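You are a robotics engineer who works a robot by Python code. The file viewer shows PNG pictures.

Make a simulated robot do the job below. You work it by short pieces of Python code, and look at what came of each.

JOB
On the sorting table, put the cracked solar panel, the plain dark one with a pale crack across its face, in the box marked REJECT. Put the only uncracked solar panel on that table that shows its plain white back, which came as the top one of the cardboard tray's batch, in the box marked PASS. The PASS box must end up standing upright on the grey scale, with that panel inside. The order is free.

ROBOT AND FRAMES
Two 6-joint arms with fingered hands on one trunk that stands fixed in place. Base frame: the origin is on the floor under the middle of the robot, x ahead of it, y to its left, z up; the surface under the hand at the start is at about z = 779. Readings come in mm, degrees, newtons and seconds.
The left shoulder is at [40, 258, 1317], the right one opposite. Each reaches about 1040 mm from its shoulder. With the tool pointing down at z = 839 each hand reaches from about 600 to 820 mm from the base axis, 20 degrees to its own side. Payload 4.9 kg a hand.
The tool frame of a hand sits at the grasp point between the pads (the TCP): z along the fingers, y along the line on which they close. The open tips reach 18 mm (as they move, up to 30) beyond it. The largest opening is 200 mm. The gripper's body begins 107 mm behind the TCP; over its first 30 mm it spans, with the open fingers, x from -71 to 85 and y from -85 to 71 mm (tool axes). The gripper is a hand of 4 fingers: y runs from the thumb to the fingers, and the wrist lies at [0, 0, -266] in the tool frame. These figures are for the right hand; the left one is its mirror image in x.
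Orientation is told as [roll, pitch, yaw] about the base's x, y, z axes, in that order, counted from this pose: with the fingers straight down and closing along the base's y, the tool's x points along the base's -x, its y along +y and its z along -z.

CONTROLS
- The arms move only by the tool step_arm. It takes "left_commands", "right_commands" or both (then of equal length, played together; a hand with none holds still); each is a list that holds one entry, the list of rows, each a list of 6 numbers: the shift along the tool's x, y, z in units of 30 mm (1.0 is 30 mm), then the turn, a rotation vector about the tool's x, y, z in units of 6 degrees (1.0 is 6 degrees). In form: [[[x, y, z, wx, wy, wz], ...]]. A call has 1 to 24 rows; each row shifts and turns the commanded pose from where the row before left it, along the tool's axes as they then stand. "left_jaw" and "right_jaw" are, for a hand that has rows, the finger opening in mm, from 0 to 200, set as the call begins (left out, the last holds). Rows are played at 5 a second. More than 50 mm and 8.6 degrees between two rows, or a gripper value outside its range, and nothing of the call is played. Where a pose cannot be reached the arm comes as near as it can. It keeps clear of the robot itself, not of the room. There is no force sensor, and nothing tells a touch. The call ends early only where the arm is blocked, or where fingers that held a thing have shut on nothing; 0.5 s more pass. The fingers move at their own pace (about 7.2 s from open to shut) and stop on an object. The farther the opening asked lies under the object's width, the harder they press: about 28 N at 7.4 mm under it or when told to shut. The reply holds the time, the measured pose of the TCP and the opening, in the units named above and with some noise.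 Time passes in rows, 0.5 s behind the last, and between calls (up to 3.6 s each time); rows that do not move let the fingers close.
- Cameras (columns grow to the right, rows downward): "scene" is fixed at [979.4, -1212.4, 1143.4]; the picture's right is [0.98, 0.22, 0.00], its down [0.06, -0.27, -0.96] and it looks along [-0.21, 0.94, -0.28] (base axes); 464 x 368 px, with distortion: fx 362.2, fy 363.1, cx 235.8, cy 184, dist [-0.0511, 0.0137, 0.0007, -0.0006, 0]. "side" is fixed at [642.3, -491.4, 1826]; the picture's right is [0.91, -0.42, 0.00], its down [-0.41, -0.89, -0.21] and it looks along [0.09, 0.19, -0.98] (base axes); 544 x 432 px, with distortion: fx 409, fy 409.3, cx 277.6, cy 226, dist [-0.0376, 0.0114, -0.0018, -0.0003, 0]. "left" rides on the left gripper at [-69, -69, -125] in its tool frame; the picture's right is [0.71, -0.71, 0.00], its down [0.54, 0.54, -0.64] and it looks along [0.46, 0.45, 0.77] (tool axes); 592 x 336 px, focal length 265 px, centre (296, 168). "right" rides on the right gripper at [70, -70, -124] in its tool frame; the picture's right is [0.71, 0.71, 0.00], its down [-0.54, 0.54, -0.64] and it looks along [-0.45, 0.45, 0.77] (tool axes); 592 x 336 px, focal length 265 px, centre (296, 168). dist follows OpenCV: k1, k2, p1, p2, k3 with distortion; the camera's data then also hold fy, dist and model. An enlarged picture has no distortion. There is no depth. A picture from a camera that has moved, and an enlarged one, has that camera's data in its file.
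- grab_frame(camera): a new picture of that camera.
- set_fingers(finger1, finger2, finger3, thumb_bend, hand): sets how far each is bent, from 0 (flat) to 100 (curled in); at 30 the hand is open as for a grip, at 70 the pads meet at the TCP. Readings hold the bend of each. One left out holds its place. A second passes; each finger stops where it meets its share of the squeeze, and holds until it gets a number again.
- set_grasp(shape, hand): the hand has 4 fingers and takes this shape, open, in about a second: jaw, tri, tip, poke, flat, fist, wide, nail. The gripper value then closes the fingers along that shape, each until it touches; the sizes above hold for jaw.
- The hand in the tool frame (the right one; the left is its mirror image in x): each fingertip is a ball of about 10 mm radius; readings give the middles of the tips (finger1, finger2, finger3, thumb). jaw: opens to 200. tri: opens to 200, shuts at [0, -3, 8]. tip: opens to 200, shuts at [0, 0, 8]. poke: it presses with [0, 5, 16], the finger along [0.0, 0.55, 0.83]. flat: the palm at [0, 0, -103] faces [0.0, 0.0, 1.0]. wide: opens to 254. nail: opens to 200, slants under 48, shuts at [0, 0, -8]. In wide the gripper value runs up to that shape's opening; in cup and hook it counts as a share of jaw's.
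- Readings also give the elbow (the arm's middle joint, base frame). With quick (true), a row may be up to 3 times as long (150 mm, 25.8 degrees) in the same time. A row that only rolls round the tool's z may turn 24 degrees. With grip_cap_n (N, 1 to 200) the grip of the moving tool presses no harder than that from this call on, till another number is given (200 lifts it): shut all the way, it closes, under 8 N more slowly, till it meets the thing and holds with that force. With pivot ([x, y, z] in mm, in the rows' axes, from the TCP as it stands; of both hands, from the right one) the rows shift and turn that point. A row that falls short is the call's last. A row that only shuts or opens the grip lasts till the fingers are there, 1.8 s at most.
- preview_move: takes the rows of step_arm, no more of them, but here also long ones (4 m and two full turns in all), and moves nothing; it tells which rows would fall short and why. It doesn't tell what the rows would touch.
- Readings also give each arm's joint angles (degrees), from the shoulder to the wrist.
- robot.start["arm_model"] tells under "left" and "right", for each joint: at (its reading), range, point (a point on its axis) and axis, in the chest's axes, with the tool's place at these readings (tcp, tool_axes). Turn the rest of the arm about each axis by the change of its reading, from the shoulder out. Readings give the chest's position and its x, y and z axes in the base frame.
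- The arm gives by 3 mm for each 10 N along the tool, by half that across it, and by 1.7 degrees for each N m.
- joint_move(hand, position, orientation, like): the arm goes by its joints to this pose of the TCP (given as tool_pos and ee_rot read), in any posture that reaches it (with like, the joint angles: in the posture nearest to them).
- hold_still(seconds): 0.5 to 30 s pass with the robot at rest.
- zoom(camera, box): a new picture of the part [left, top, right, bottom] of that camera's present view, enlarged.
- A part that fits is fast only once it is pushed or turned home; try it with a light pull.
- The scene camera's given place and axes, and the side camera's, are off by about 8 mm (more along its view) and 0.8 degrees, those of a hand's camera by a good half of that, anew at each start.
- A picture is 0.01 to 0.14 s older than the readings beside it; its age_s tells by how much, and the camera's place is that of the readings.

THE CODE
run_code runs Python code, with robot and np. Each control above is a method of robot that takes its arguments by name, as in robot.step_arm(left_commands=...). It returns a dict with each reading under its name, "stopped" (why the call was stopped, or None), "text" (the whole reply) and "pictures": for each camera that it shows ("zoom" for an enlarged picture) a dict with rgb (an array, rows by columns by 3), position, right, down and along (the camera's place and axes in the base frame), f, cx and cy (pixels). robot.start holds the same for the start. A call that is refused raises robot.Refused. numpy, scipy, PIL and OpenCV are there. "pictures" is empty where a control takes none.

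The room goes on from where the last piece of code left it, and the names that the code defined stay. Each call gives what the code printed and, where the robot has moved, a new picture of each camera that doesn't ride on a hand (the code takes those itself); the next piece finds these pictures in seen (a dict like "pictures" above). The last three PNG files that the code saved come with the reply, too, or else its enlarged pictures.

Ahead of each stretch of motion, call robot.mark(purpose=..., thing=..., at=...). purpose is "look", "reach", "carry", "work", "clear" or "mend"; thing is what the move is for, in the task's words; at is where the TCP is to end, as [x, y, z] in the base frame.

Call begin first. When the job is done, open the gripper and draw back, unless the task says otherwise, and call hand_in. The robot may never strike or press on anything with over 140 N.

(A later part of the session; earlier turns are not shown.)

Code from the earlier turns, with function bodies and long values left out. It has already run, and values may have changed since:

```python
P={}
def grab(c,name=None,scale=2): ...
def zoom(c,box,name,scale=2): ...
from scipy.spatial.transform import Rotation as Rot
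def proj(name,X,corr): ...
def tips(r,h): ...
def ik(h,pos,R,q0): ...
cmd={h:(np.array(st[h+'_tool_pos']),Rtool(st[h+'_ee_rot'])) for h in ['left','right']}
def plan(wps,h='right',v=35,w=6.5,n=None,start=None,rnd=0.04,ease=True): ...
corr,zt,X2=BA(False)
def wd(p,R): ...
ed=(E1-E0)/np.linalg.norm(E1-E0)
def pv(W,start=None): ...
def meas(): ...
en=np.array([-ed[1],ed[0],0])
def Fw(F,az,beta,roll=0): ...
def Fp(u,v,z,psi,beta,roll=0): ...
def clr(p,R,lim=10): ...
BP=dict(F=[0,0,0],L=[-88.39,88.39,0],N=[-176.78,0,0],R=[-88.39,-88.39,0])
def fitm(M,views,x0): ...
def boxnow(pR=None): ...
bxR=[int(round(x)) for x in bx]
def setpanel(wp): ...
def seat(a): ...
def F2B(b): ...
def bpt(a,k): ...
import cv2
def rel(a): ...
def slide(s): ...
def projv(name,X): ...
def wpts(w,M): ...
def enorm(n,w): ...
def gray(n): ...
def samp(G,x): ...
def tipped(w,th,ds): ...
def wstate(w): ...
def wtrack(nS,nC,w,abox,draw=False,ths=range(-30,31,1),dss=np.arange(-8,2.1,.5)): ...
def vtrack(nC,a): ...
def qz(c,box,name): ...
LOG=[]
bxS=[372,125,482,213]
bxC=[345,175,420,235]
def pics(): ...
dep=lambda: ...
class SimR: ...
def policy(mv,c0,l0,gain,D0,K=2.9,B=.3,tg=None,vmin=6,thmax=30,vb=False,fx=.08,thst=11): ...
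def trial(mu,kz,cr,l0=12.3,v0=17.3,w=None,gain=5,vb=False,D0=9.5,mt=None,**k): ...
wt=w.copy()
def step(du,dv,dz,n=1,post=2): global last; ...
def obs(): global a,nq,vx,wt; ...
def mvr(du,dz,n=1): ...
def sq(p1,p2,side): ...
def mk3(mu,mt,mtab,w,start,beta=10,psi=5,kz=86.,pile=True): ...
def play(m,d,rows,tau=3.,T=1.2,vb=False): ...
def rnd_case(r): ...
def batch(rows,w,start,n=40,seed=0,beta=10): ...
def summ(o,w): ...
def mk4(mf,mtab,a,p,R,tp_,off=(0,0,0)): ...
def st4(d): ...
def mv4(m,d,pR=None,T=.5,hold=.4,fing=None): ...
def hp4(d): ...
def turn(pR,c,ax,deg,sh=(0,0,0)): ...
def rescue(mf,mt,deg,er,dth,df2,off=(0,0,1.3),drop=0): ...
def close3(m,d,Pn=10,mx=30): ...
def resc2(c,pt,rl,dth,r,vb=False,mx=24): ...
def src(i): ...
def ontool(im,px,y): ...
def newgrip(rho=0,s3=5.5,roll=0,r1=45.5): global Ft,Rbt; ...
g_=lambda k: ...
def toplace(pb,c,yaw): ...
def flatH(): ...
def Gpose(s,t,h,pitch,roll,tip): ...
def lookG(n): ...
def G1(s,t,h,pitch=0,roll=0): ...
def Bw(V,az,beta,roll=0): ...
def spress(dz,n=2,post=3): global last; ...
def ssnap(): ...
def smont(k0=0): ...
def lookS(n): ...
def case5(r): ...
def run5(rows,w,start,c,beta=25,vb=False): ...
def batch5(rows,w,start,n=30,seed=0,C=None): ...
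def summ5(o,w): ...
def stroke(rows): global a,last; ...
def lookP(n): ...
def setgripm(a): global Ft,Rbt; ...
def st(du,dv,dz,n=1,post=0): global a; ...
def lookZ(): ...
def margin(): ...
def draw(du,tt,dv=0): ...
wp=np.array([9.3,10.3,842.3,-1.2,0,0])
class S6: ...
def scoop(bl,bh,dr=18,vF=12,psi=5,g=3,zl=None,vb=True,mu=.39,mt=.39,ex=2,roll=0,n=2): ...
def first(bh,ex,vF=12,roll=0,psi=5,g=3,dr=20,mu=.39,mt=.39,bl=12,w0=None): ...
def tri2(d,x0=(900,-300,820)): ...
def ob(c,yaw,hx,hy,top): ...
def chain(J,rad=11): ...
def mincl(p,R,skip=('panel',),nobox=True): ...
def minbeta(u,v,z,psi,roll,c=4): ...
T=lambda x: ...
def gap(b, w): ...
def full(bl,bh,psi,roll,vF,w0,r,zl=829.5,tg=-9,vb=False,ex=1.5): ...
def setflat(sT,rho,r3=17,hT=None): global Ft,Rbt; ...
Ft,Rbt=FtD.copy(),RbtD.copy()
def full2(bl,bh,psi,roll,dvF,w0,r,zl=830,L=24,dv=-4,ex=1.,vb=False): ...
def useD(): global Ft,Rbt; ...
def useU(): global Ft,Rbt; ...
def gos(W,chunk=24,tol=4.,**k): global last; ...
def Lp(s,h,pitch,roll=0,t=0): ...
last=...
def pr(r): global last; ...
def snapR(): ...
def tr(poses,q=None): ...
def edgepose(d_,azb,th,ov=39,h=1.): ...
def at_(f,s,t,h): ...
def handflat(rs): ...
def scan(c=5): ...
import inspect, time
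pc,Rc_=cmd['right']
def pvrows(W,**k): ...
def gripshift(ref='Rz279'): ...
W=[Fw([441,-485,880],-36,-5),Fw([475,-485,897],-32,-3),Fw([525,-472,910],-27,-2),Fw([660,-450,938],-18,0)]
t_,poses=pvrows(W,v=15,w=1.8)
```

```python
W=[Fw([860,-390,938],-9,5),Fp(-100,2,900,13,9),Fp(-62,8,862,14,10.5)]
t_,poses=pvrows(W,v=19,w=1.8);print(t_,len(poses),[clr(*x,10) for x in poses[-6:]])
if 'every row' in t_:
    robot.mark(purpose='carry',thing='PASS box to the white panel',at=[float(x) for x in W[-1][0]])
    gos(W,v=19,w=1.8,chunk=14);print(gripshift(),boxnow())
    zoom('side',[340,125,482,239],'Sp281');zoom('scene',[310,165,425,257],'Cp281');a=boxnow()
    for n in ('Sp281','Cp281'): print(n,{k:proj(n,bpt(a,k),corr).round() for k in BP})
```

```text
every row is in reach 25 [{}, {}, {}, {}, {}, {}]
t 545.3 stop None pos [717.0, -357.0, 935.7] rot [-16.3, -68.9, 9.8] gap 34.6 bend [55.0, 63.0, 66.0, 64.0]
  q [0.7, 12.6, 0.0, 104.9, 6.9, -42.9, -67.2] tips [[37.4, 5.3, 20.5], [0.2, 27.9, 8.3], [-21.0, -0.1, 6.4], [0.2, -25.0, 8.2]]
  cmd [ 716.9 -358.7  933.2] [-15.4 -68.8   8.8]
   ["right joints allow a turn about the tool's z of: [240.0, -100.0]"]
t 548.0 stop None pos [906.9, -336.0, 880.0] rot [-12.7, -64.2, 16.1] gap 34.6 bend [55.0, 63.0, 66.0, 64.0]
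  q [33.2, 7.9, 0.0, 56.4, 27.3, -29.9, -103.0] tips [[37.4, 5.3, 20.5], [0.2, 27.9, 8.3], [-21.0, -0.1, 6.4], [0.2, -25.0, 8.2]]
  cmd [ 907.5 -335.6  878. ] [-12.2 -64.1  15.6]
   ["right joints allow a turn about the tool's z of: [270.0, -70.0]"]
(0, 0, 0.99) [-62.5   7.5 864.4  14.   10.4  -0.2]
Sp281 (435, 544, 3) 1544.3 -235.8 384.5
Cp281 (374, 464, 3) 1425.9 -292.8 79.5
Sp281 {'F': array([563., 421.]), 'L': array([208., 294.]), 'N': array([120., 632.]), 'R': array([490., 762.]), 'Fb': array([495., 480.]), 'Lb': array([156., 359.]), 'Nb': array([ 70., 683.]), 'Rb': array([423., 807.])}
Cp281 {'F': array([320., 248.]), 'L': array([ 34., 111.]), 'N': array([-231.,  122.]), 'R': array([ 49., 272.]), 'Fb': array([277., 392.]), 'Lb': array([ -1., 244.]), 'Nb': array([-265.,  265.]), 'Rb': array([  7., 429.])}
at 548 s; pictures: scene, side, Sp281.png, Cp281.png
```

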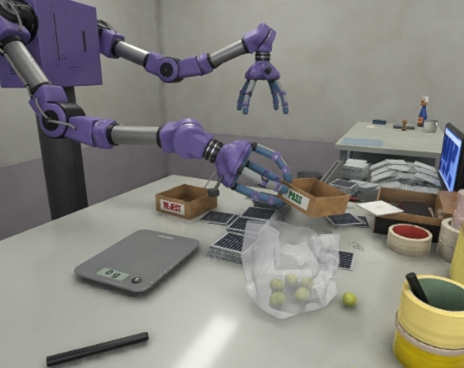

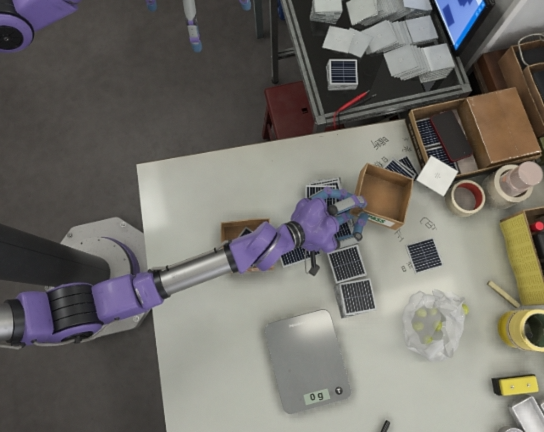

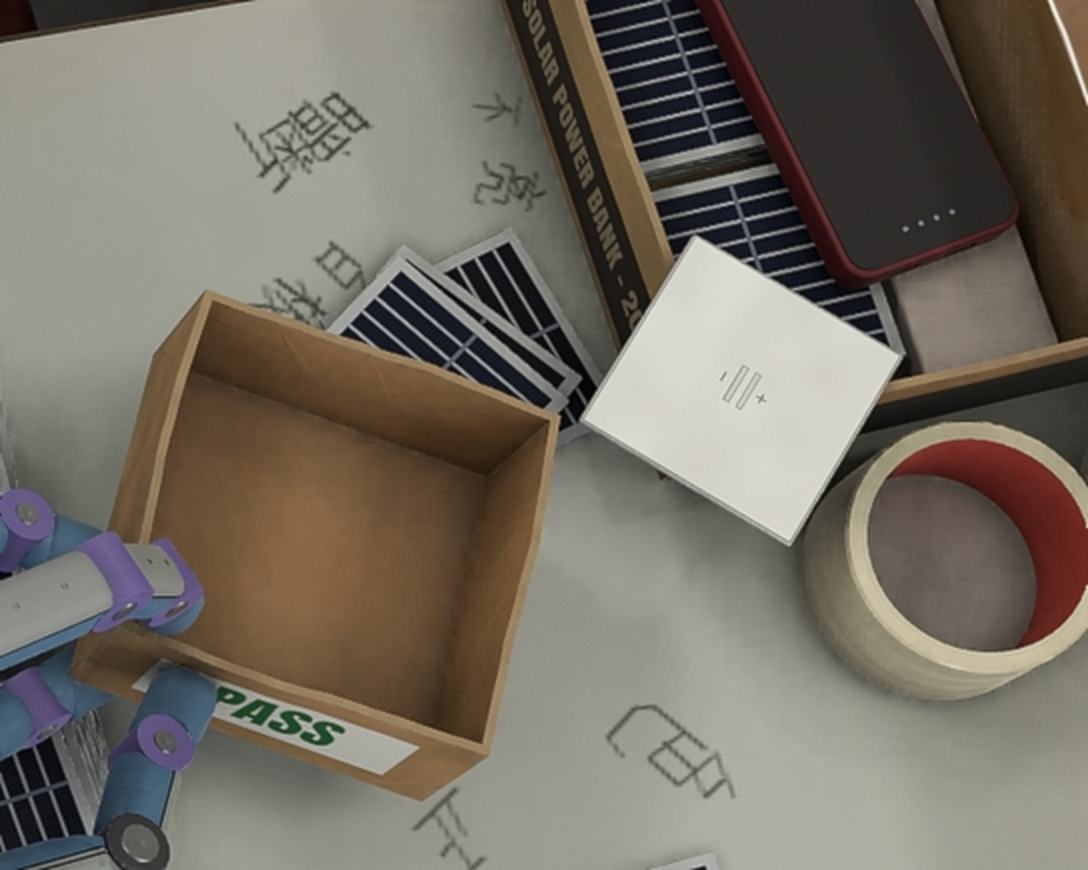

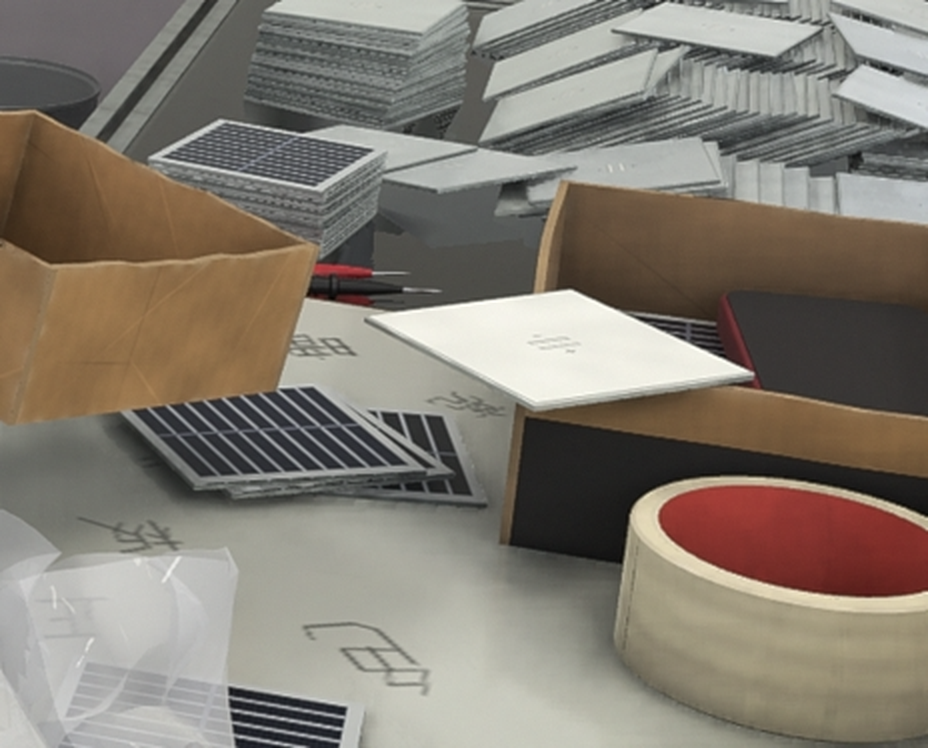

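```python
a,e=fitm(BP,{'Sp281':dict(F=(560,416),L=(207,290),R=(488,755),Lb=(154,355),Nb=(71,677),Rb=(422,800)),'Cp281':dict(F=(319,244),L=(36,110),R=(52,265),Fb=(277,391),Rb=(12,424))},boxnow());print(a,e)
seat(a);rel(a);setgripm(a);print(Ft,boxnow(cmd['right']));scan()
print([m for m in dir(S6) if not m.startswith('__')])
```

```text
[-62.5   9.7 864.6  14.   10.5  -0.7] 2.6
[array([ 13.7,  -1.3, -58.1]), array([ 10.8,  24.6, -21.2]), array([14.9, -1.3,  2.2]), array([ 11.8, -28.1, -16.4])] side gaps [np.float64(-0.23354832295731498), np.float64(1.4910177322480411)]
N,Nb in tool [array([-15.2,   1.7,  -7.4]), array([33. ,  6.2,  5.2])] yaw,-rho,roll [ -1.2 -14.6   5.4]
[-59.8  -1.9 163.6] [-62.   10.2 862.2  14.   10.6  -0.5]
8 [((14.0, 771), ['s1/f1']), ((16.5, 749), ['s1/f1']), ((9.0, 769), ['s1/f1']), ((11.0, 744), ['s1/f1'])]
10 [((13.0, 773), ['s1/f1']), ((16.0, 750), ['s1/f1']), ((8.5, 770), ['s1/f1']), ((10.5, 746), ['s1/f1'])]
12 [((15.0, 773), []), ((12.5, 753), ['s1/f1', 's2/f1']), ((8.0, 772), []), ((7.5, 752), ['s1/f1', 's2/f1'])]
14 [(None, None), ((12.5, 755), ['s2/f1']), ((9.0, 773), []), ((7.5, 754), ['s2/f1'])]
16 [(None, None), ((12.5, 758), ['s2/f1']), ((11.0, 773), []), ((7.0, 757), ['s2/f1'])]
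['go', 'inb', 'pq', 'w']
at 548 s; pictures: none, as the robot has not moved
```

```python
t0=time.time()
r=np.random.default_rng(1)
print(full2(13.5,9,11,0,6,wp,r,vb=True))
for bh,roll,dvF in [(9,0,6),(9,-3,6),(9,-3,2),(9,0,2),(8,0,4),(9,-6,2),(9,0,10)]:
    r=np.random.default_rng(2)
    print(bh,roll,dvF,[full2(13.5,bh,11,roll,dvF,wp,r) for _ in range(10)],round(time.time()-t0))
    if time.time()-t0>50: break
```

```text
lift [  9.4  11.  851.6  -1.2  10.5  -0.6] [10.2 -8.2  0.7]
  drag [-13.2  10.2 850.6  13.5  10.7   2.6] [12.  -5.3  0.6]
  low [-13.4  11.  841.5  12.7  -3.6  -0.8] [ 9.9 -5.5 12.2]
  adv 830.6628576288991 [-11.1  11.  842.1  13.   -1.5  -0.3] [-11.   -1.5   7.7]
5
9 0 6 [4, 6, 5, 4, 3, -1, 5, 4, 5, 4] 4
9 -3 6 [3, 4, 5, 4, 2, 4, 4, 2, 2, 4] 7
9 -3 2 [0, 2, 2, 0, -1, -1, -1, 4, 2, 4] 10
9 0 2 [3, 5, 3, 4, -1, -1, 4, 4, 2, -1] 13
8 0 4 [5, 6, 5, 5, 3, -1, 5, 4, 5, 5] 16
9 -6 2 [-1, -1, -1, 2, -1, 1, -1, -1, -1, -1] 19
9 0 10 [3, 6, 4, 4, 3, -1, 4, 3, 4, 3] 22
at 548 s; pictures: none, as the robot has not moved
```

```python
nq=281
def ob2(save_=False):
    global wt,nq,a
    nq+=1;f=zoom if save_ else qz;f('side',bxS,'S%d'%nq);f('scene',bxC,'C%d'%nq);a=boxnow()
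    wt,e,k=wtrack('S%d'%nq,'C%d'%nq,wt,None)
    x=Rot.from_euler('ZYX',a[3:],degrees=True).inv().apply(wt[:3]-a[:3])
    print(nq,last['time'],'cmd',boxnow(cmd['right']),'box',a,'\n    panel',wt,round(e,2),k,'gap',round(gap(a,wt),1),'inb',x,'wd',round(wd(*cmd['right']),1))
    return wt
W=[Fp(-57,9,839,14,14,-.5),Fp(-48,10,833,14,14,-.5),Fp(-28,12,831,13.5,13.3,-.5)]
t_,poses=pvrows(W,v=7,w=1);print(t_)
for x in poses: print(boxnow(x),clr(*x,8))
if 'every row' in t_:
    robot.mark(purpose='reach',thing='white panel, with the PASS box as a scoop',at=[float(x) for x in W[-1][0]])
    gos(W,v=7,w=1);print(gripshift());ob2(True)
    for n in ('S%d'%nq,'C%d'%nq): print(n,{k:proj(n,bpt(a,k),corr).round() for k in ('F','Fb','R','L')})
```

```text
every row is in reach
[-61.4  10.1 859.6  14.   11.   -0.5] {}
[-60.4   9.9 854.8  14.   11.7  -0.5] {}
[-59.    9.5 848.4  14.   12.6  -0.5] {'s1/f1': 7.8}
[-57.5   9.2 842.   14.   13.6  -0.5] {'s1/f1': 7.2}
[-54.    9.3 837.   14.   14.   -0.5] {'q/box': 3.7, 's1/f1': 7.5, 's2/f1': 6.7, 'panel/box': 7.7}
[-48.5   9.9 833.6  14.   14.   -0.5] {'q/box': 1.1, 's2/f1': 5.5, 'tab/box': 6.8, 'panel/box': 6.7}
[-42.1  10.6 832.4  13.9  13.8  -0.5] {'q/box': 0.6, 's2/f1': 6.2, 'tab/box': 5.5, 'panel/box': 6.4}
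[-35.6  11.2 831.8  13.7  13.6  -0.5] {'q/box': -0.1, 's2/f1': 7.0, 'tab/box': 4.8, 'panel/box': 6.3}
[-30.6  11.7 831.3  13.6  13.4  -0.5] {'q/box': 0.1, 's2/f1': 7.6, 'tab/box': 4.3, 'panel/box': 6.2}
[-28.   12.  831.   13.5  13.3  -0.5] {'q/box': -0.2, 'tab/box': 4.0, 'panel/box': 6.1}
t 550.4 stop None pos [940.3, -339.1, 858.5] rot [-11.4, -61.5, 14.5] gap 34.6 bend [55.0, 63.0, 66.0, 64.0]
  q [43.7, 7.1, 0.0, 37.6, 29.9, -23.7, -111.1] tips [[37.4, 5.3, 20.5], [0.2, 27.9, 8.3], [-21.0, -0.1, 6.4], [0.2, -25.0, 8.2]]
  cmd [ 942.1 -339.1  855. ] [-10.9 -61.5  14. ]
   ["right joints allow a turn about the tool's z of: [280.0, -60.0]"]
(0, 0, 0.99)
S282 (435, 544, 3) 1987.9 -459.8 496.1
C282 (374, 464, 3) 2180.4 -660.7 59.4
282 550.4 cmd [-28.   12.  831.   13.5  13.3  -0.5] box [-29.7  11.9 834.7  13.6  13.2  -0.7] 
    panel [  8.9  10.3 842.7  -1.8   0.1  -0.2] 0.26 178 gap 3.8 inb [ 34.4 -10.8  16.2] wd 752.9
S282 {'F': array([491., 538.]), 'Fb': array([396., 616.]), 'R': array([410., 956.]), 'L': array([ 55., 370.])}
C282 {'F': array([218., 407.]), 'Fb': array([137., 622.]), 'R': array([-178.,  431.]), 'L': array([-227.,  167.])}
at 550 s; pictures: scene, side, S282.png, C282.png
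```

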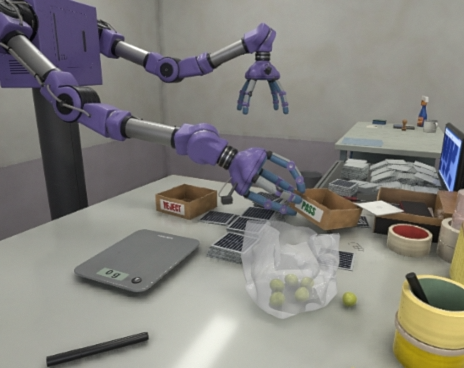

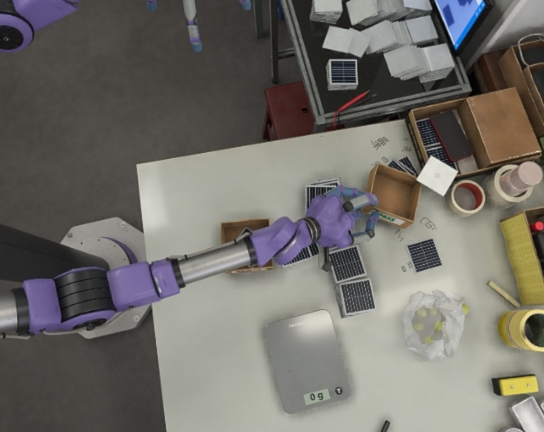

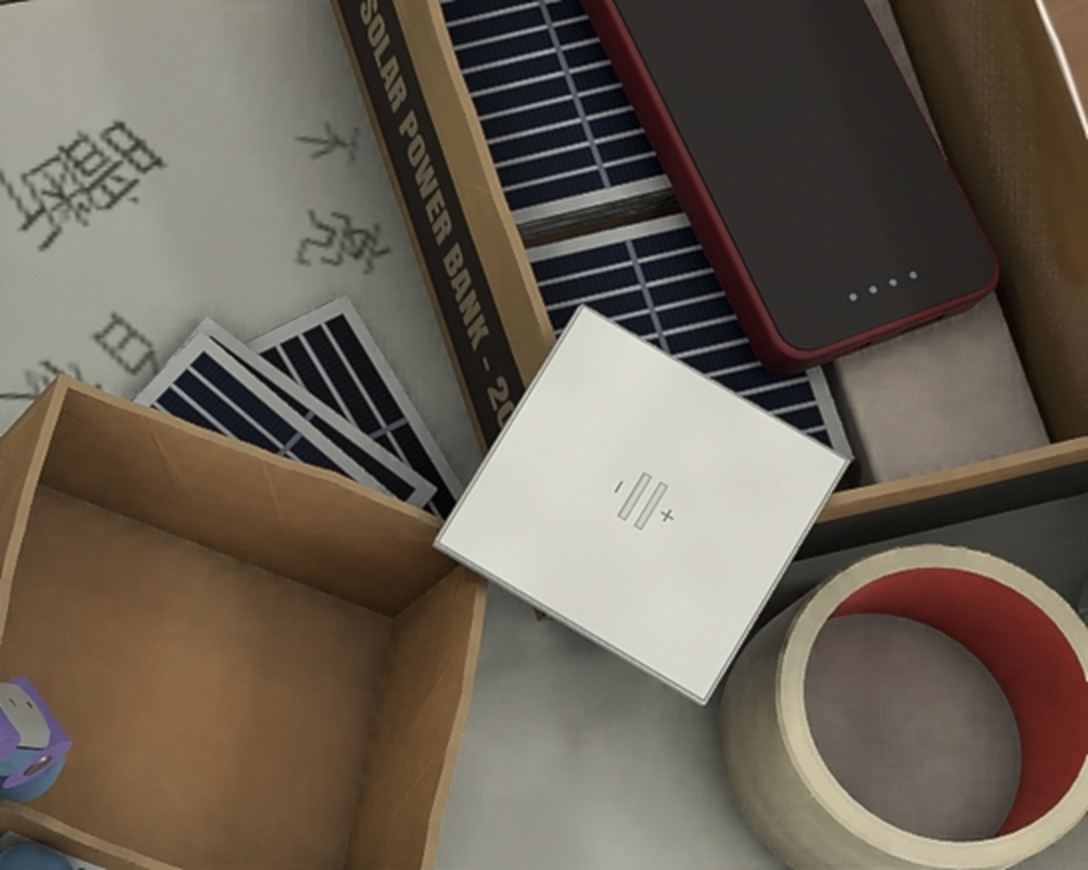

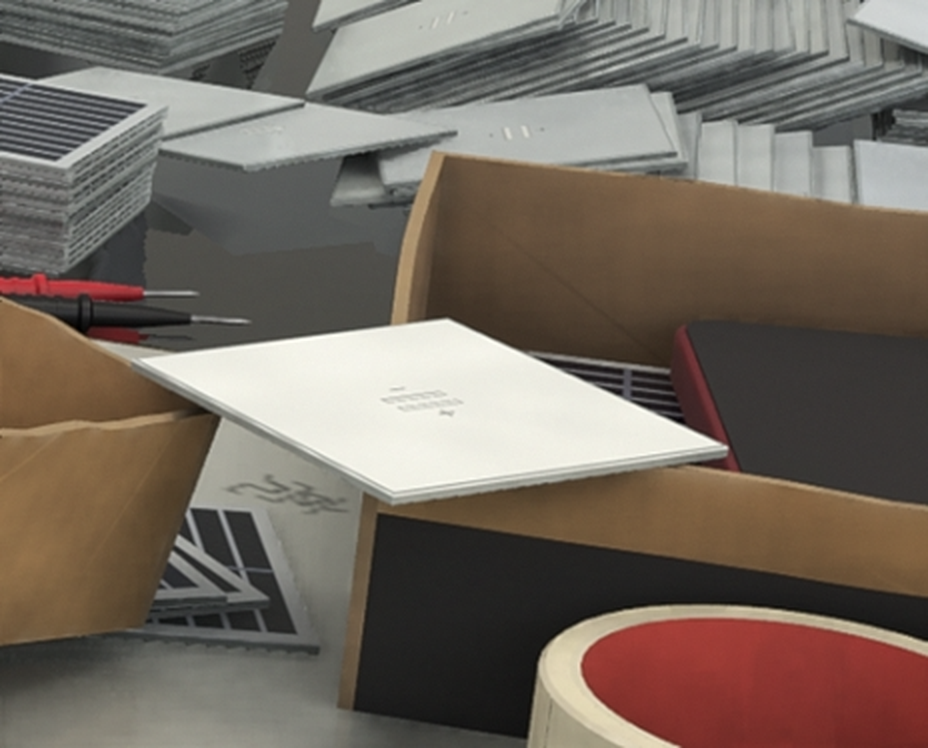

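```python
wp0=wp.copy();wp=np.array([9.1,10.3,842.4,-1.5,0,0])
for b in ([-15,14,832.5,12,13,-.5],[-3,16,832,10.3,13.3,-.5],[-3,16,832,10.3,13.3,0],[-3,16,831,10.,13.3,0],[-1,16,832,9,13.5,0]): print(b,clr(*Fp(*b),9),round(gap(b,wp),1),round(wd(*Fp(*b)),1))
W=[Fp(-12,14.5,830,11.5,13.2,0)]
gos(W,v=5,w=.8);print(gripshift());ob2(True)
for n in ('S%d'%nq,'C%d'%nq): print(n,{k:proj(n,bpt(a,k),corr).round() for k in ('F','Fb','R','L')})
print(vtrack('C%d'%nq,a),F2B(a))
```

```text
[-15, 14, 832.5, 12, 13, -0.5] {'q/box': 2.0, 'tab/box': 5.4, 'panel/box': 3.0} 3.5 762.9
[-3, 16, 832, 10.3, 13.3, -0.5] {'q/box': 2.4, 's1/f1': 8.0, 'tab/box': 5.0, 'tray/box': 3.0, 'panel/box': 1.6} 2.1 772.6
[-3, 16, 832, 10.3, 13.3, 0] {'q/box': 2.6, 's1/f1': 7.7, 'tab/box': 5.0, 'tray/box': 3.0, 'panel/box': 1.8} 2.3 772.7
[-3, 16, 831, 10.0, 13.3, 0] {'q/box': 1.6, 's1/f1': 6.3, 'tab/box': 4.0, 'tray/box': 3.0, 'panel/box': 2.8} 3.3 773.0
[-1, 16, 832, 9, 13.5, 0] {'q/box': 2.7, 's1/f1': 6.8, 'tab/box': 5.0, 'tray/box': 1.0, 'panel/box': 1.5} 2.1 773.8
t 551.8 stop None pos [957.3, -333.9, 858.3] rot [-10.3, -61.7, 11.3] gap 34.6 bend [55.0, 63.0, 66.0, 64.0]
  q [49.2, 5.8, 0.0, 28.2, 24.3, -18.5, -108.3] tips [[37.4, 5.3, 20.5], [0.2, 27.9, 8.3], [-21.0, -0.1, 6.4], [0.2, -25.0, 8.2]]
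  cmd [ 958.  -333.7  853.6] [-10.  -61.7  11. ]
   ["right joints allow a turn about the tool's z of: [280.0, -60.0]"]
(0, 0, 0.99)
S283 (435, 544, 3) 1987.9 -459.8 496.1
C283 (374, 464, 3) 2180.4 -660.7 59.4
283 551.8 cmd [-12.   14.5 830.   11.5  13.2  -0. ] box [-12.6  14.1 834.8  11.5  13.1  -0.2] 
    panel [  8.9  10.2 842.8  -1.7   0.1  -0.2] 0.21 169 gap 1.4 inb [18.  -8.1 12.3] wd 766.2
S283 {'F': array([551., 516.]), 'Fb': array([452., 592.]), 'R': array([453., 928.]), 'L': array([122., 331.])}
C283 {'F': array([307., 415.]), 'Fb': array([224., 630.]), 'R': array([-104.,  438.]), 'L': array([-133.,  168.])}
[-23.8  11.7 785.1] [-23.7  11.7 786.1  11.5  13.1  -0.2]
at 552 s; pictures: scene, side, S283.png, C283.png
```

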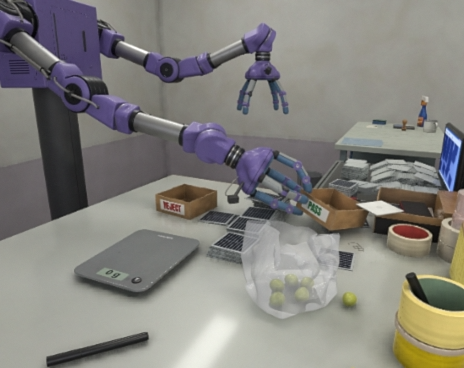

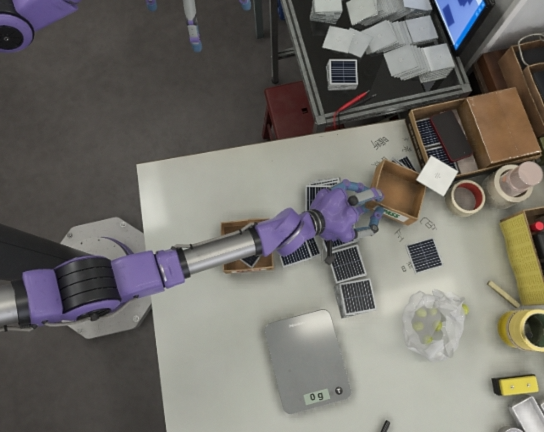

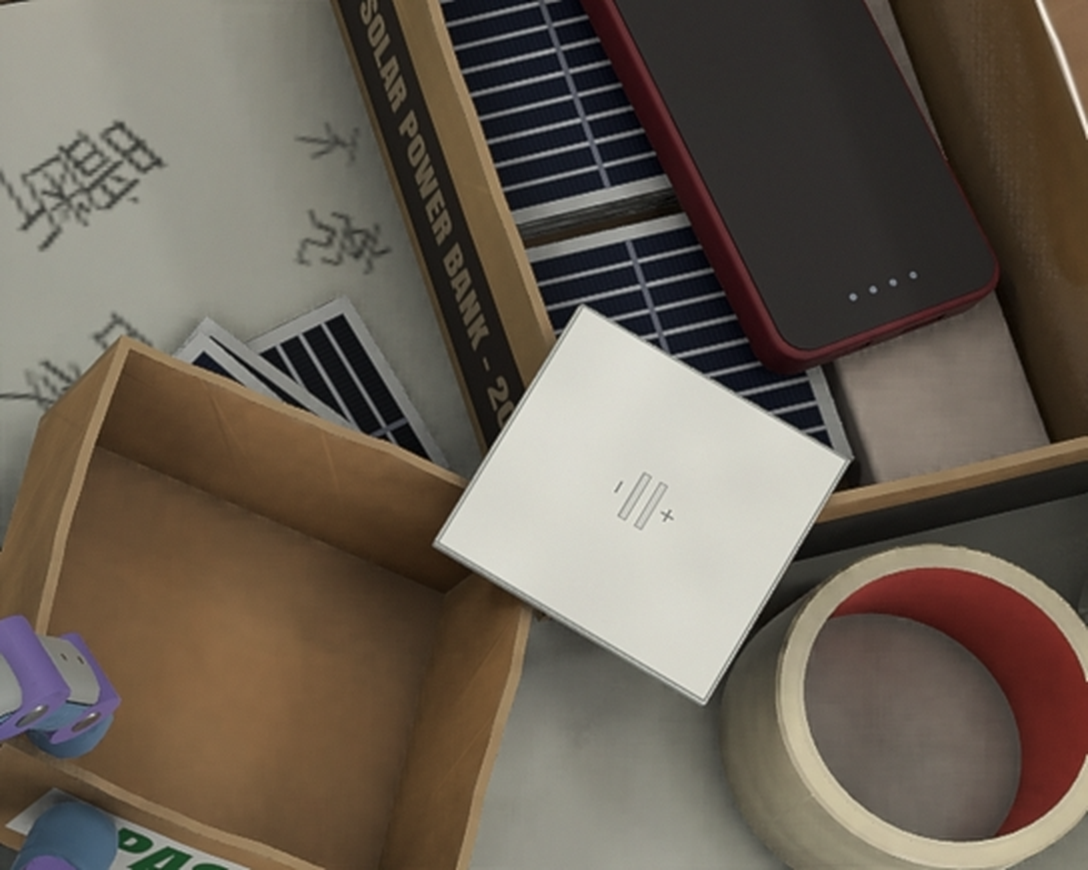

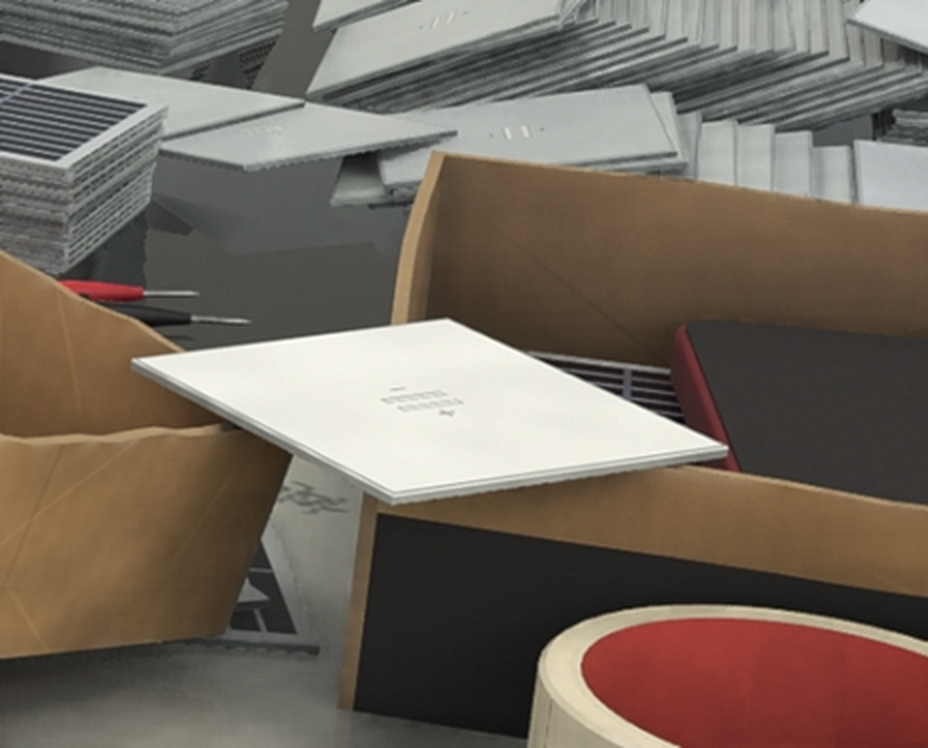

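```python
for l in LOG[:60:3]: print(l[0],l[2],(l[3][:3]-l[2]).round(1))
print(clr(*meas(),15))
zoom('scene',[200,170,310,258],'Ch');zoom('side',[290,170,390,250],'Sh');grab('right','Rh')
```

```text
1001 [-14.1  18.1 837.1] [0.5 1.3 5. ]
1004 [-15.3  17.8 834. ] [2.5 1.1 8.8]
1007 [-16.2  17.6 831.6] [ 3.4  1.4 11.4]
1010 [-17.2  17.3 829.2] [ 2.1  1.6 12.1]
1013 [-18.1  17.1 826.8] [1.8 1.9 9.9]
1016 [-17.4  16.1 830.8] [ 1.4  2.7 -0.8]
1019 [-19.2  15.7 825.7] [0.6 1.5 0.5]
236 [-10.   16.  844.5] [ 1.   0.6 -1.6]
239 [-14.   15.8 841.8] [1.6 0.9 0.8]
242 [-14.   15.8 837.8] [ 1.5  1.1 -1.4]
245 [-18.4  15.3 835.4] [ 0.4  1.8 -3.2]
248 [-25.   14.9 833.6] [ 0.3  1.  -1.3]
251 [-31.6  11.9 832. ] [ 1.5  1.5 -1.1]
254 [-34.5  10.3 829.7] [ 0.3  1.5 -1.1]
257 [-40.7   9.7 828.5] [ 0.9  1.3 -2. ]
{'q/box': 4.5, 's1/f1': 9.7, 'tab/box': 7.8, 'tray/box': 12.6, 'panel/box': 0.5}
Ch (374, 464, 3) 1522.3 150.6 60.5
Sh (435, 544, 3) 2217.0 -67.4 304.0
at 552 s; pictures: Ch.png, Sh.png, Rh.png
```

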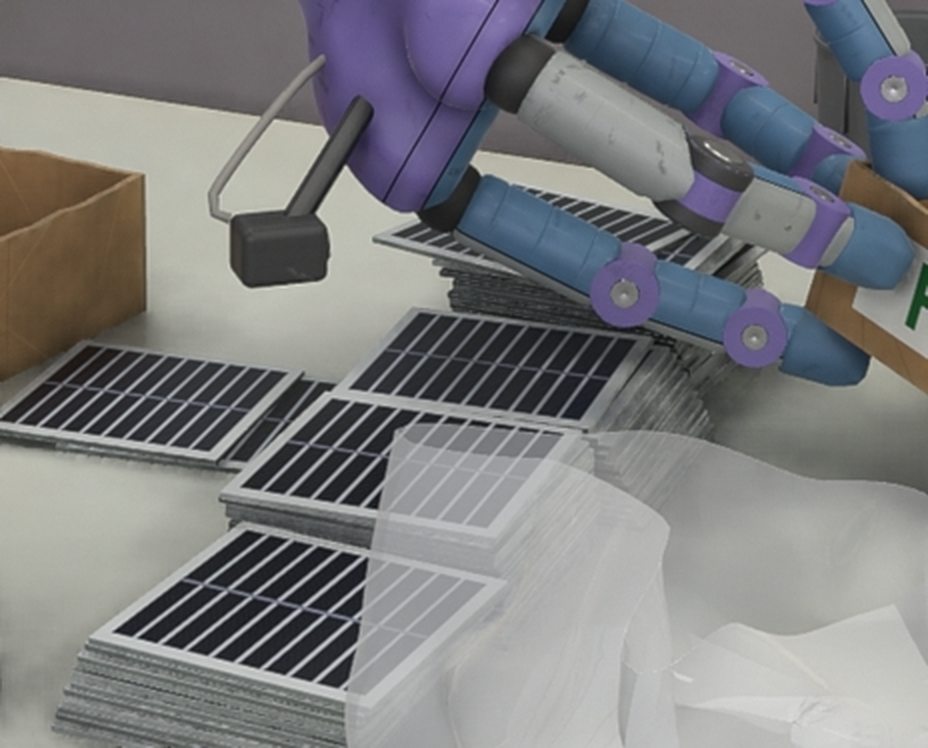

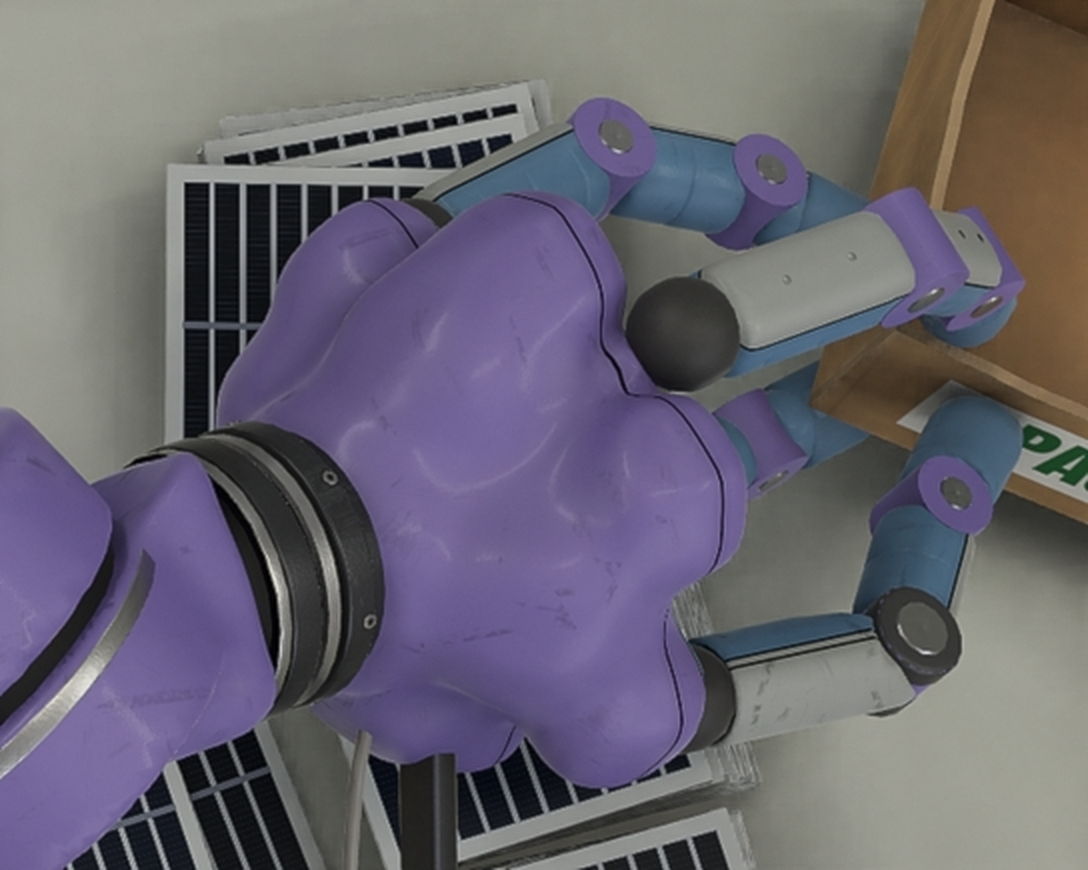

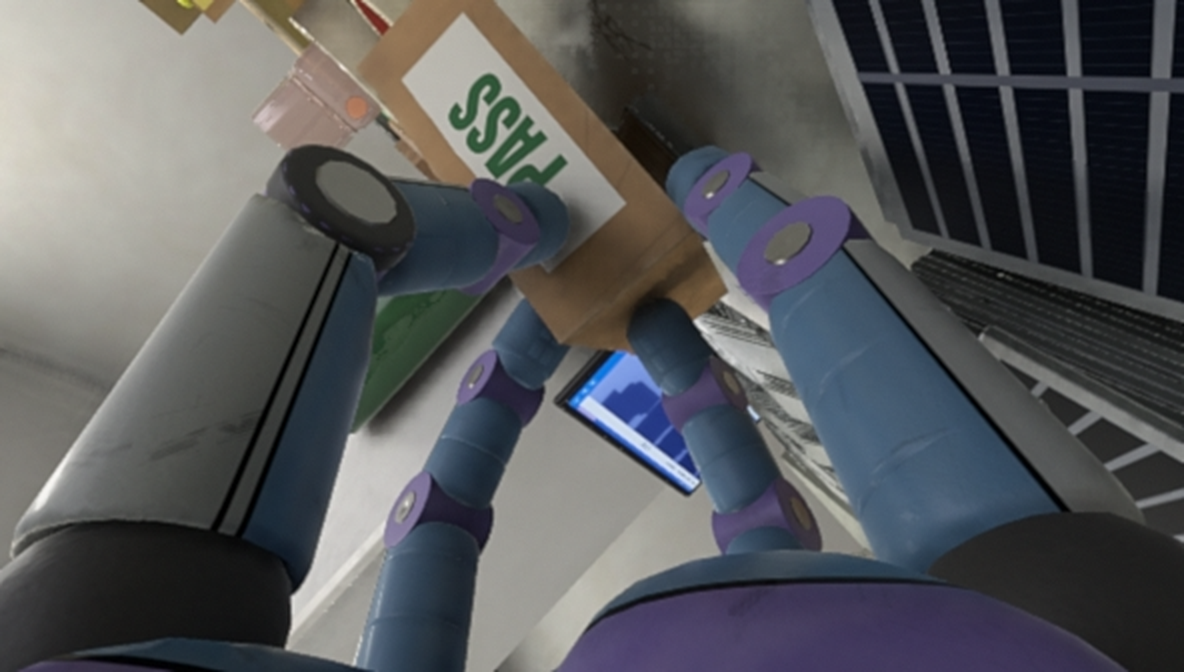

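```python
r=robot.zoom(camera='scene',box=bxC);print(r.keys());print(r.get('time'),r.get('right_tool_pos'),last['right_tool_pos'],r.get('right_joint angles'))
q,e=ik('right',*cmd['right'],np.array(last['right_joint angles']));print(q.round(2).tolist())
q2,e=ik('right',*meas(),np.array(last['right_joint angles']));print(q2.round(2).tolist())
P['Ct']=r['pictures']['zoom'];print(vtrack('Ct',a))
```

```text
dict_keys(['stopped', 'text', '6.02 times; it has an f, cx and cy of its own', 'pictures'])
None None [957.3, -333.9, 858.3] None
[50.23, 5.73, 0.0, 25.81, 25.82, -17.15, -110.55]
[49.14, 5.77, 0.0, 28.43, 24.13, -18.72, -108.0]
[-23.8  11.7 785.1]
at 552 s; pictures: 1558_zoom.png
```

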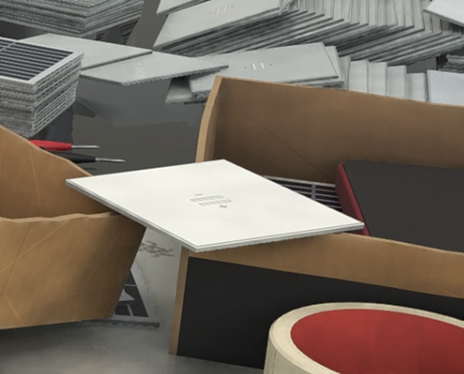

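```python
print(robot.preview_move(right_commands=[[[0.]*6]])['text'])
pc,Rc_=cmd['right'];print(pc+np.array(last['right_fingertips'])@Rc_.T)
for b in ([-3,16,827,10.3,13.3,0],[-3,16,827,9.5,13.5,0],[-3,16,827,8.5,13.8,0],[-2,16,827,8.5,14,0],[-1,16,827,8.5,14,0],[0,16,827,8.5,14,0]):
    b2=np.array(b)+[-.5,-.4,4.5,0,0,0]
    print(b,round(wd(*Fp(*b)),1),pv([Fp(*b)]),clr(*Fp(*b2),9),round(gap(b2,wp),1))
```

```text
every row is in reach
right fingertips at the last pose, as now bent (base frame): [[957.0, -332.0, 813.0], [964.0, -306.0, 850.0], [973.0, -331.0, 871.0], [966.0, -358.0, 854.0]]
[[ 958.5 -331.9  810.7]
 [ 964.1 -306.   847.3]
 [ 973.4 -331.9  869.2]
 [ 966.1 -358.6  851.7]]
[-3, 16, 827, 10.3, 13.3, 0] 774.9 every row is in reach {'q/box': 2.1, 's1/f1': 7.4, 'tab/box': 4.5, 'tray/box': 3.5, 'panel/box': 2.4} 2.9
[-3, 16, 827, 9.5, 13.5, 0] 774.4 every row is in reach {'q/box': 2.2, 's1/f1': 6.2, 'tab/box': 4.5, 'tray/box': 3.5, 'panel/box': 2.3} 2.9
[-3, 16, 827, 8.5, 13.8, 0] 773.9 every row is in reach {'q/box': 2.3, 's1/f1': 5.7, 'tab/box': 4.6, 'tray/box': 3.5, 'panel/box': 2.2} 2.9
[-2, 16, 827, 8.5, 14, 0] 774.6 every row is in reach {'q/box': 2.4, 's1/f1': 6.9, 'tab/box': 4.6, 'tray/box': 2.5, 'panel/box': 2.0} 2.7
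[-1, 16, 827, 8.5, 14, 0] 775.5 every row is in reach {'q/box': 2.4, 's1/f1': 7.3, 'tab/box': 4.6, 'tray/box': 1.5, 'panel/box': 1.8} 2.4
[0, 16, 827, 8.5, 14, 0] 776.4 every row is in reach {'q/box': 2.4, 's1/f1': 7.8, 'tab/box': 4.6, 'tray/box': 0.5, 'panel/box': 1.7} 2.3
at 552 s; pictures: scene, side
```

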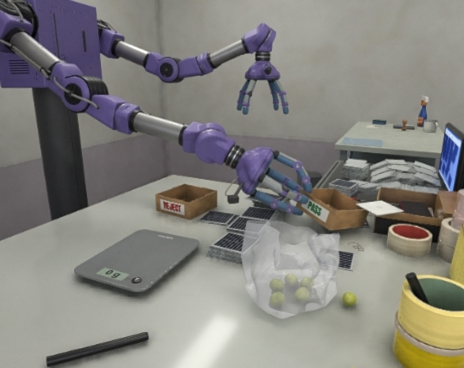

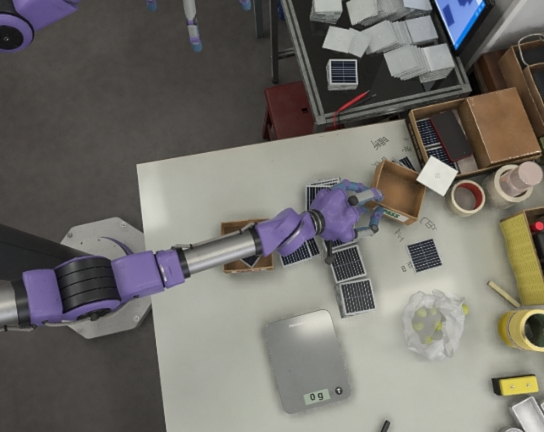

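```python
cmd['right']=(pc+[-.5,.4,2.3],Rc_)
a=boxnow()+[0,0,-1,0,0,0];setgripm(a);print(boxnow(cmd['right']),boxnow())
W=[Fp(-9,15,829.5,11,13.3,0),Fp(-2.5,16,829,10,13.4,0)]
print(pv(W),wd(*W[-1]))
gos(W,v=4,w=.8);print(gripshift());ob2(True);print(vtrack('C%d'%nq,a),F2B(a))
```

```text
[-12.6  14.8 831.3  11.5  13.2   0. ] [-12.6  14.1 833.8  11.5  13.1  -0.2]
every row is in reach 773.773600798233
t 553.1 stop None pos [968.1, -329.1, 854.9] rot [-10.3, -61.8, 9.8] gap 34.6 bend [55.0, 63.0, 66.0, 64.0]
  q [56.9, 4.7, 0.0, 13.7, 23.1, -10.2, -111.9] tips [[37.4, 5.3, 20.5], [0.2, 27.9, 8.3], [-21.0, -0.1, 6.4], [0.2, -25.0, 8.2]]
  cmd [ 967.7 -329.6  854.3] [ -9.9 -61.5   9.5]
   ["right joints allow a turn about the tool's z of: [310.0, -60.0]"]
(0, 0, 0.99)
S284 (435, 544, 3) 1987.9 -459.8 496.1
C284 (374, 464, 3) 2180.4 -660.7 59.4
284 553.1 cmd [ -2.5  16.  829.   10.   13.4   0. ] box [ -2.   16.5 830.7  10.   13.   -0.1] 
    panel [  8.9  10.2 842.8  -1.7   0.1  -0.2] 0.22 170 gap 4.1 inb [ 6.7 -8.1 13.9] wd 773.8
[-13.9  14.5 782.5] [-13.1  14.5 782.   10.   13.   -0.1]
at 553 s; pictures: scene, side, S284.png, C284.png
```

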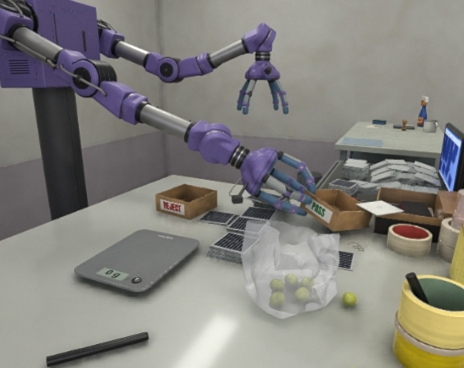

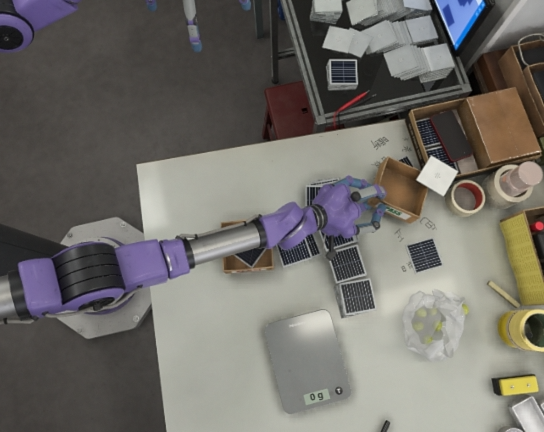

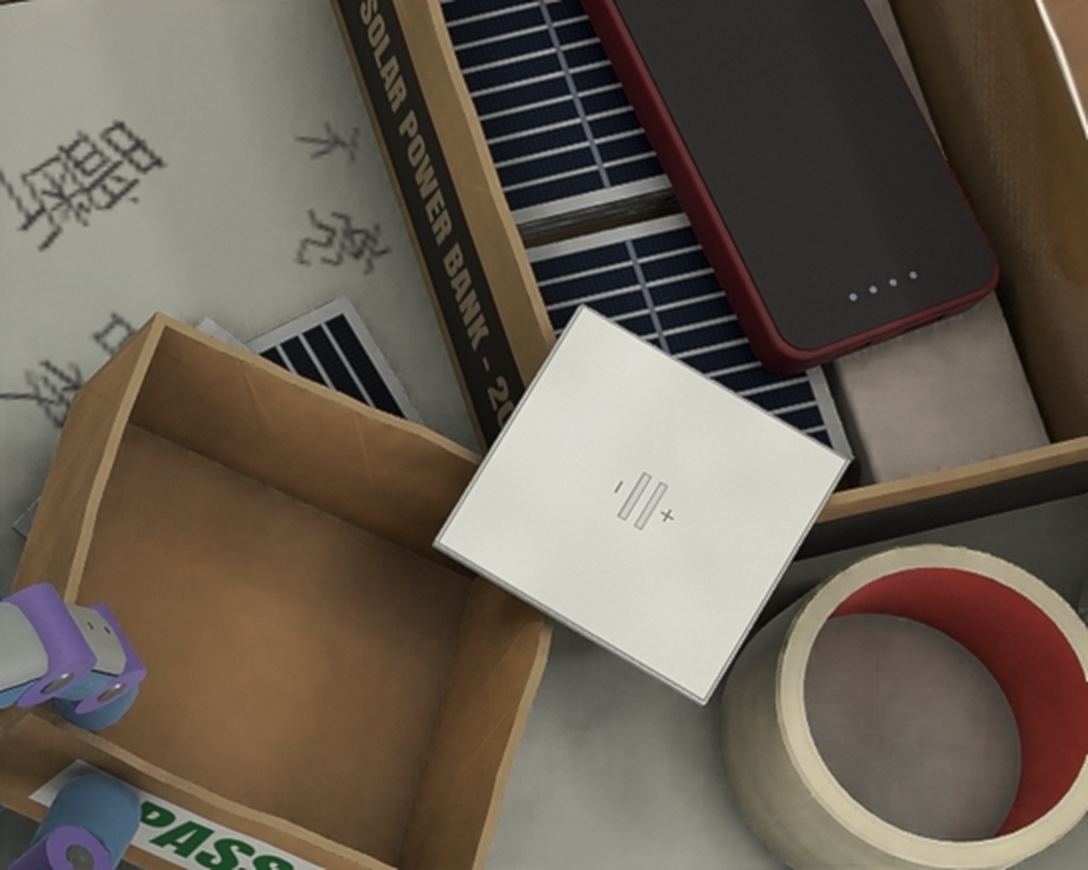

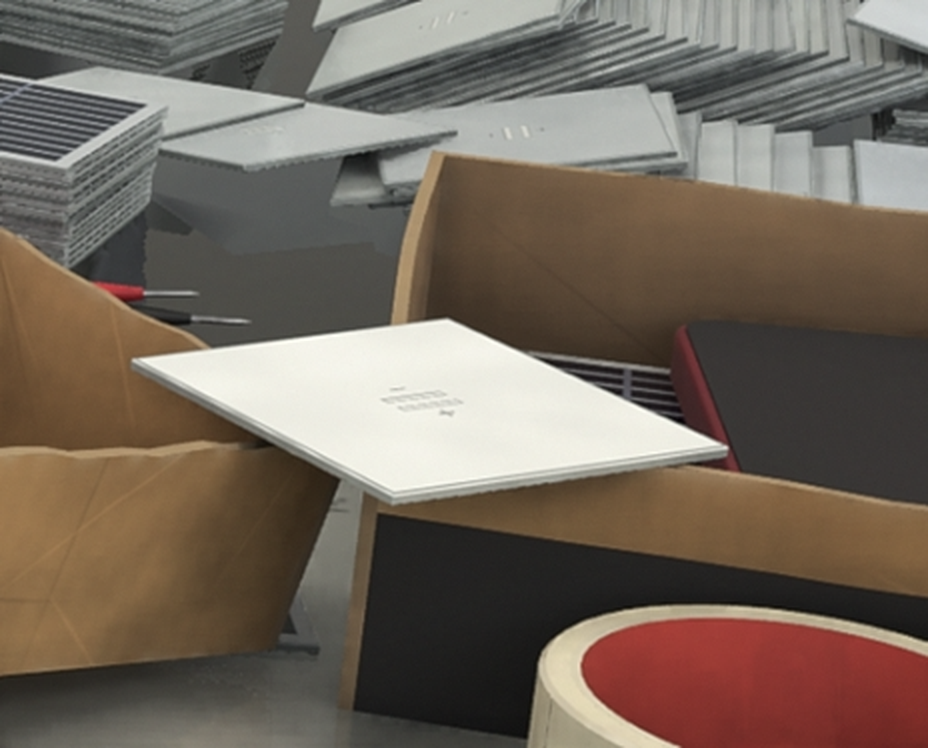

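```python
def seq(zh,bh,mu=.39,L=25,dz=0,vb=False,dv=-4,roll=0,psi2=13):
    S=S6(wp,[-2.5,16.3,831,10,13.1,0],mu,mu);o=[]
    for b in ([-2.5,16,843,10.5,10.3,roll],[-2.5,16,zh,11,bh,roll],[-2.5-L/2,16+dv/2,zh+dz/2,(11+psi2)/2,bh,roll],[-2.5-L,16+dv,zh+dz,psi2,bh,roll],[-2.5-L,16+dv,831,13,13,0]):
        w=S.go(b);o.append(w)
        if vb: print('   ',b,w,S.inb())
    w=S.go([-2.5,w[1]+2,831,10,13.3,0]);o.append(w)
    if vb: print('   adv',w,S.inb())
    return o
seq(850,8.5,vb=True)
for bh in (8.5,):
  for zh in (847,848.5,850,851.5,853):
    for dz in (0,-2):
        o=seq(zh,bh,dz=dz);print(bh,zh,dz,'lift',o[1][[0,3,4,5]],'drag',o[3][[0,1,3,4,5]],'adv',o[5][[0,1,3,4]])
```

```text
[-2.5, 16, 843, 10.5, 10.3, 0] [  9.2  10.2 846.6  -1.2   4.8  -1.6] [ 9.7 -7.8  4.3]
    [-2.5, 16, 850, 11, 8.5, 0] [  9.   10.2 850.5  -0.8   9.1  -1.2] [10.  -7.8  0.9]
    [-15.0, 14.0, 850.0, 12.0, 8.5, 0] [ -2.9   9.7 850.2   6.4   9.7   0.2] [10.8 -6.7  0.7]
    [-27.5, 12, 850, 13, 8.5, 0] [-15.    9.3 850.   13.5  10.    1.6] [11.4 -5.5  0.6]
    [-27.5, 12, 831, 13, 13, 0] [-14.8   9.5 841.5  13.7  -3.5  -0.9] [ 9.5 -5.3 11.8]
   adv [-11.9   9.6 842.1  13.8  -1.7  -0.1] [-11.6  -0.2   7.5]
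8.5 847 0 lift [ 9.1 -0.9  6.9 -1.6] drag [-2.5 10.1  6.3  6.3 -1.1] adv [-2.3 10.2  6.5 -3.8]
8.5 847 -2 lift [ 9.1 -0.9  6.9 -1.6] drag [-2.6  9.8  6.3  5.  -1.1] adv [-2.5  9.9  6.4 -3.8]
8.5 848.5 0 lift [ 9.  -0.8  8.  -1.7] drag [-2.1 10.4  6.6  7.3 -1. ] adv [-1.9 10.5  6.7 -4. ]
8.5 848.5 -2 lift [ 9.  -0.8  8.  -1.7] drag [-2.1 10.2  6.5  5.9 -1.1] adv [-2.  10.2  6.6 -3.9]
8.5 850 0 lift [ 9.  -0.8  9.1 -1.2] drag [-15.    9.3  13.5  10.    1.6] adv [-11.9   9.6  13.8  -1.7]
8.5 850 -2 lift [ 9.  -0.8  9.1 -1.2] drag [-13.5   9.2  12.2   8.2  -0.2] adv [-11.2   9.7  11.3  -1.6]
8.5 851.5 0 lift [ 9.1 -0.7 10.4 -0.3] drag [-14.9   9.4  14.4  11.2   3. ] adv [-11.9  10.   13.6  -1.8]
8.5 851.5 -2 lift [ 9.1 -0.7 10.4 -0.3] drag [-14.9   9.4  13.9   9.6   1.3] adv [-11.9   9.8  13.4  -1.8]
8.5 853 0 lift [ 9.1 -0.5 11.7  0.5] drag [-14.9   9.6  15.2  12.4   4.5] adv [-12.   10.5  13.2  -1.3]
8.5 853 -2 lift [ 9.1 -0.5 11.7  0.5] drag [-14.9   9.5  14.7  10.8   2.7] adv [-12.   10.3  13.2  -1.8]
at 553 s; pictures: none, as the robot has not moved
```

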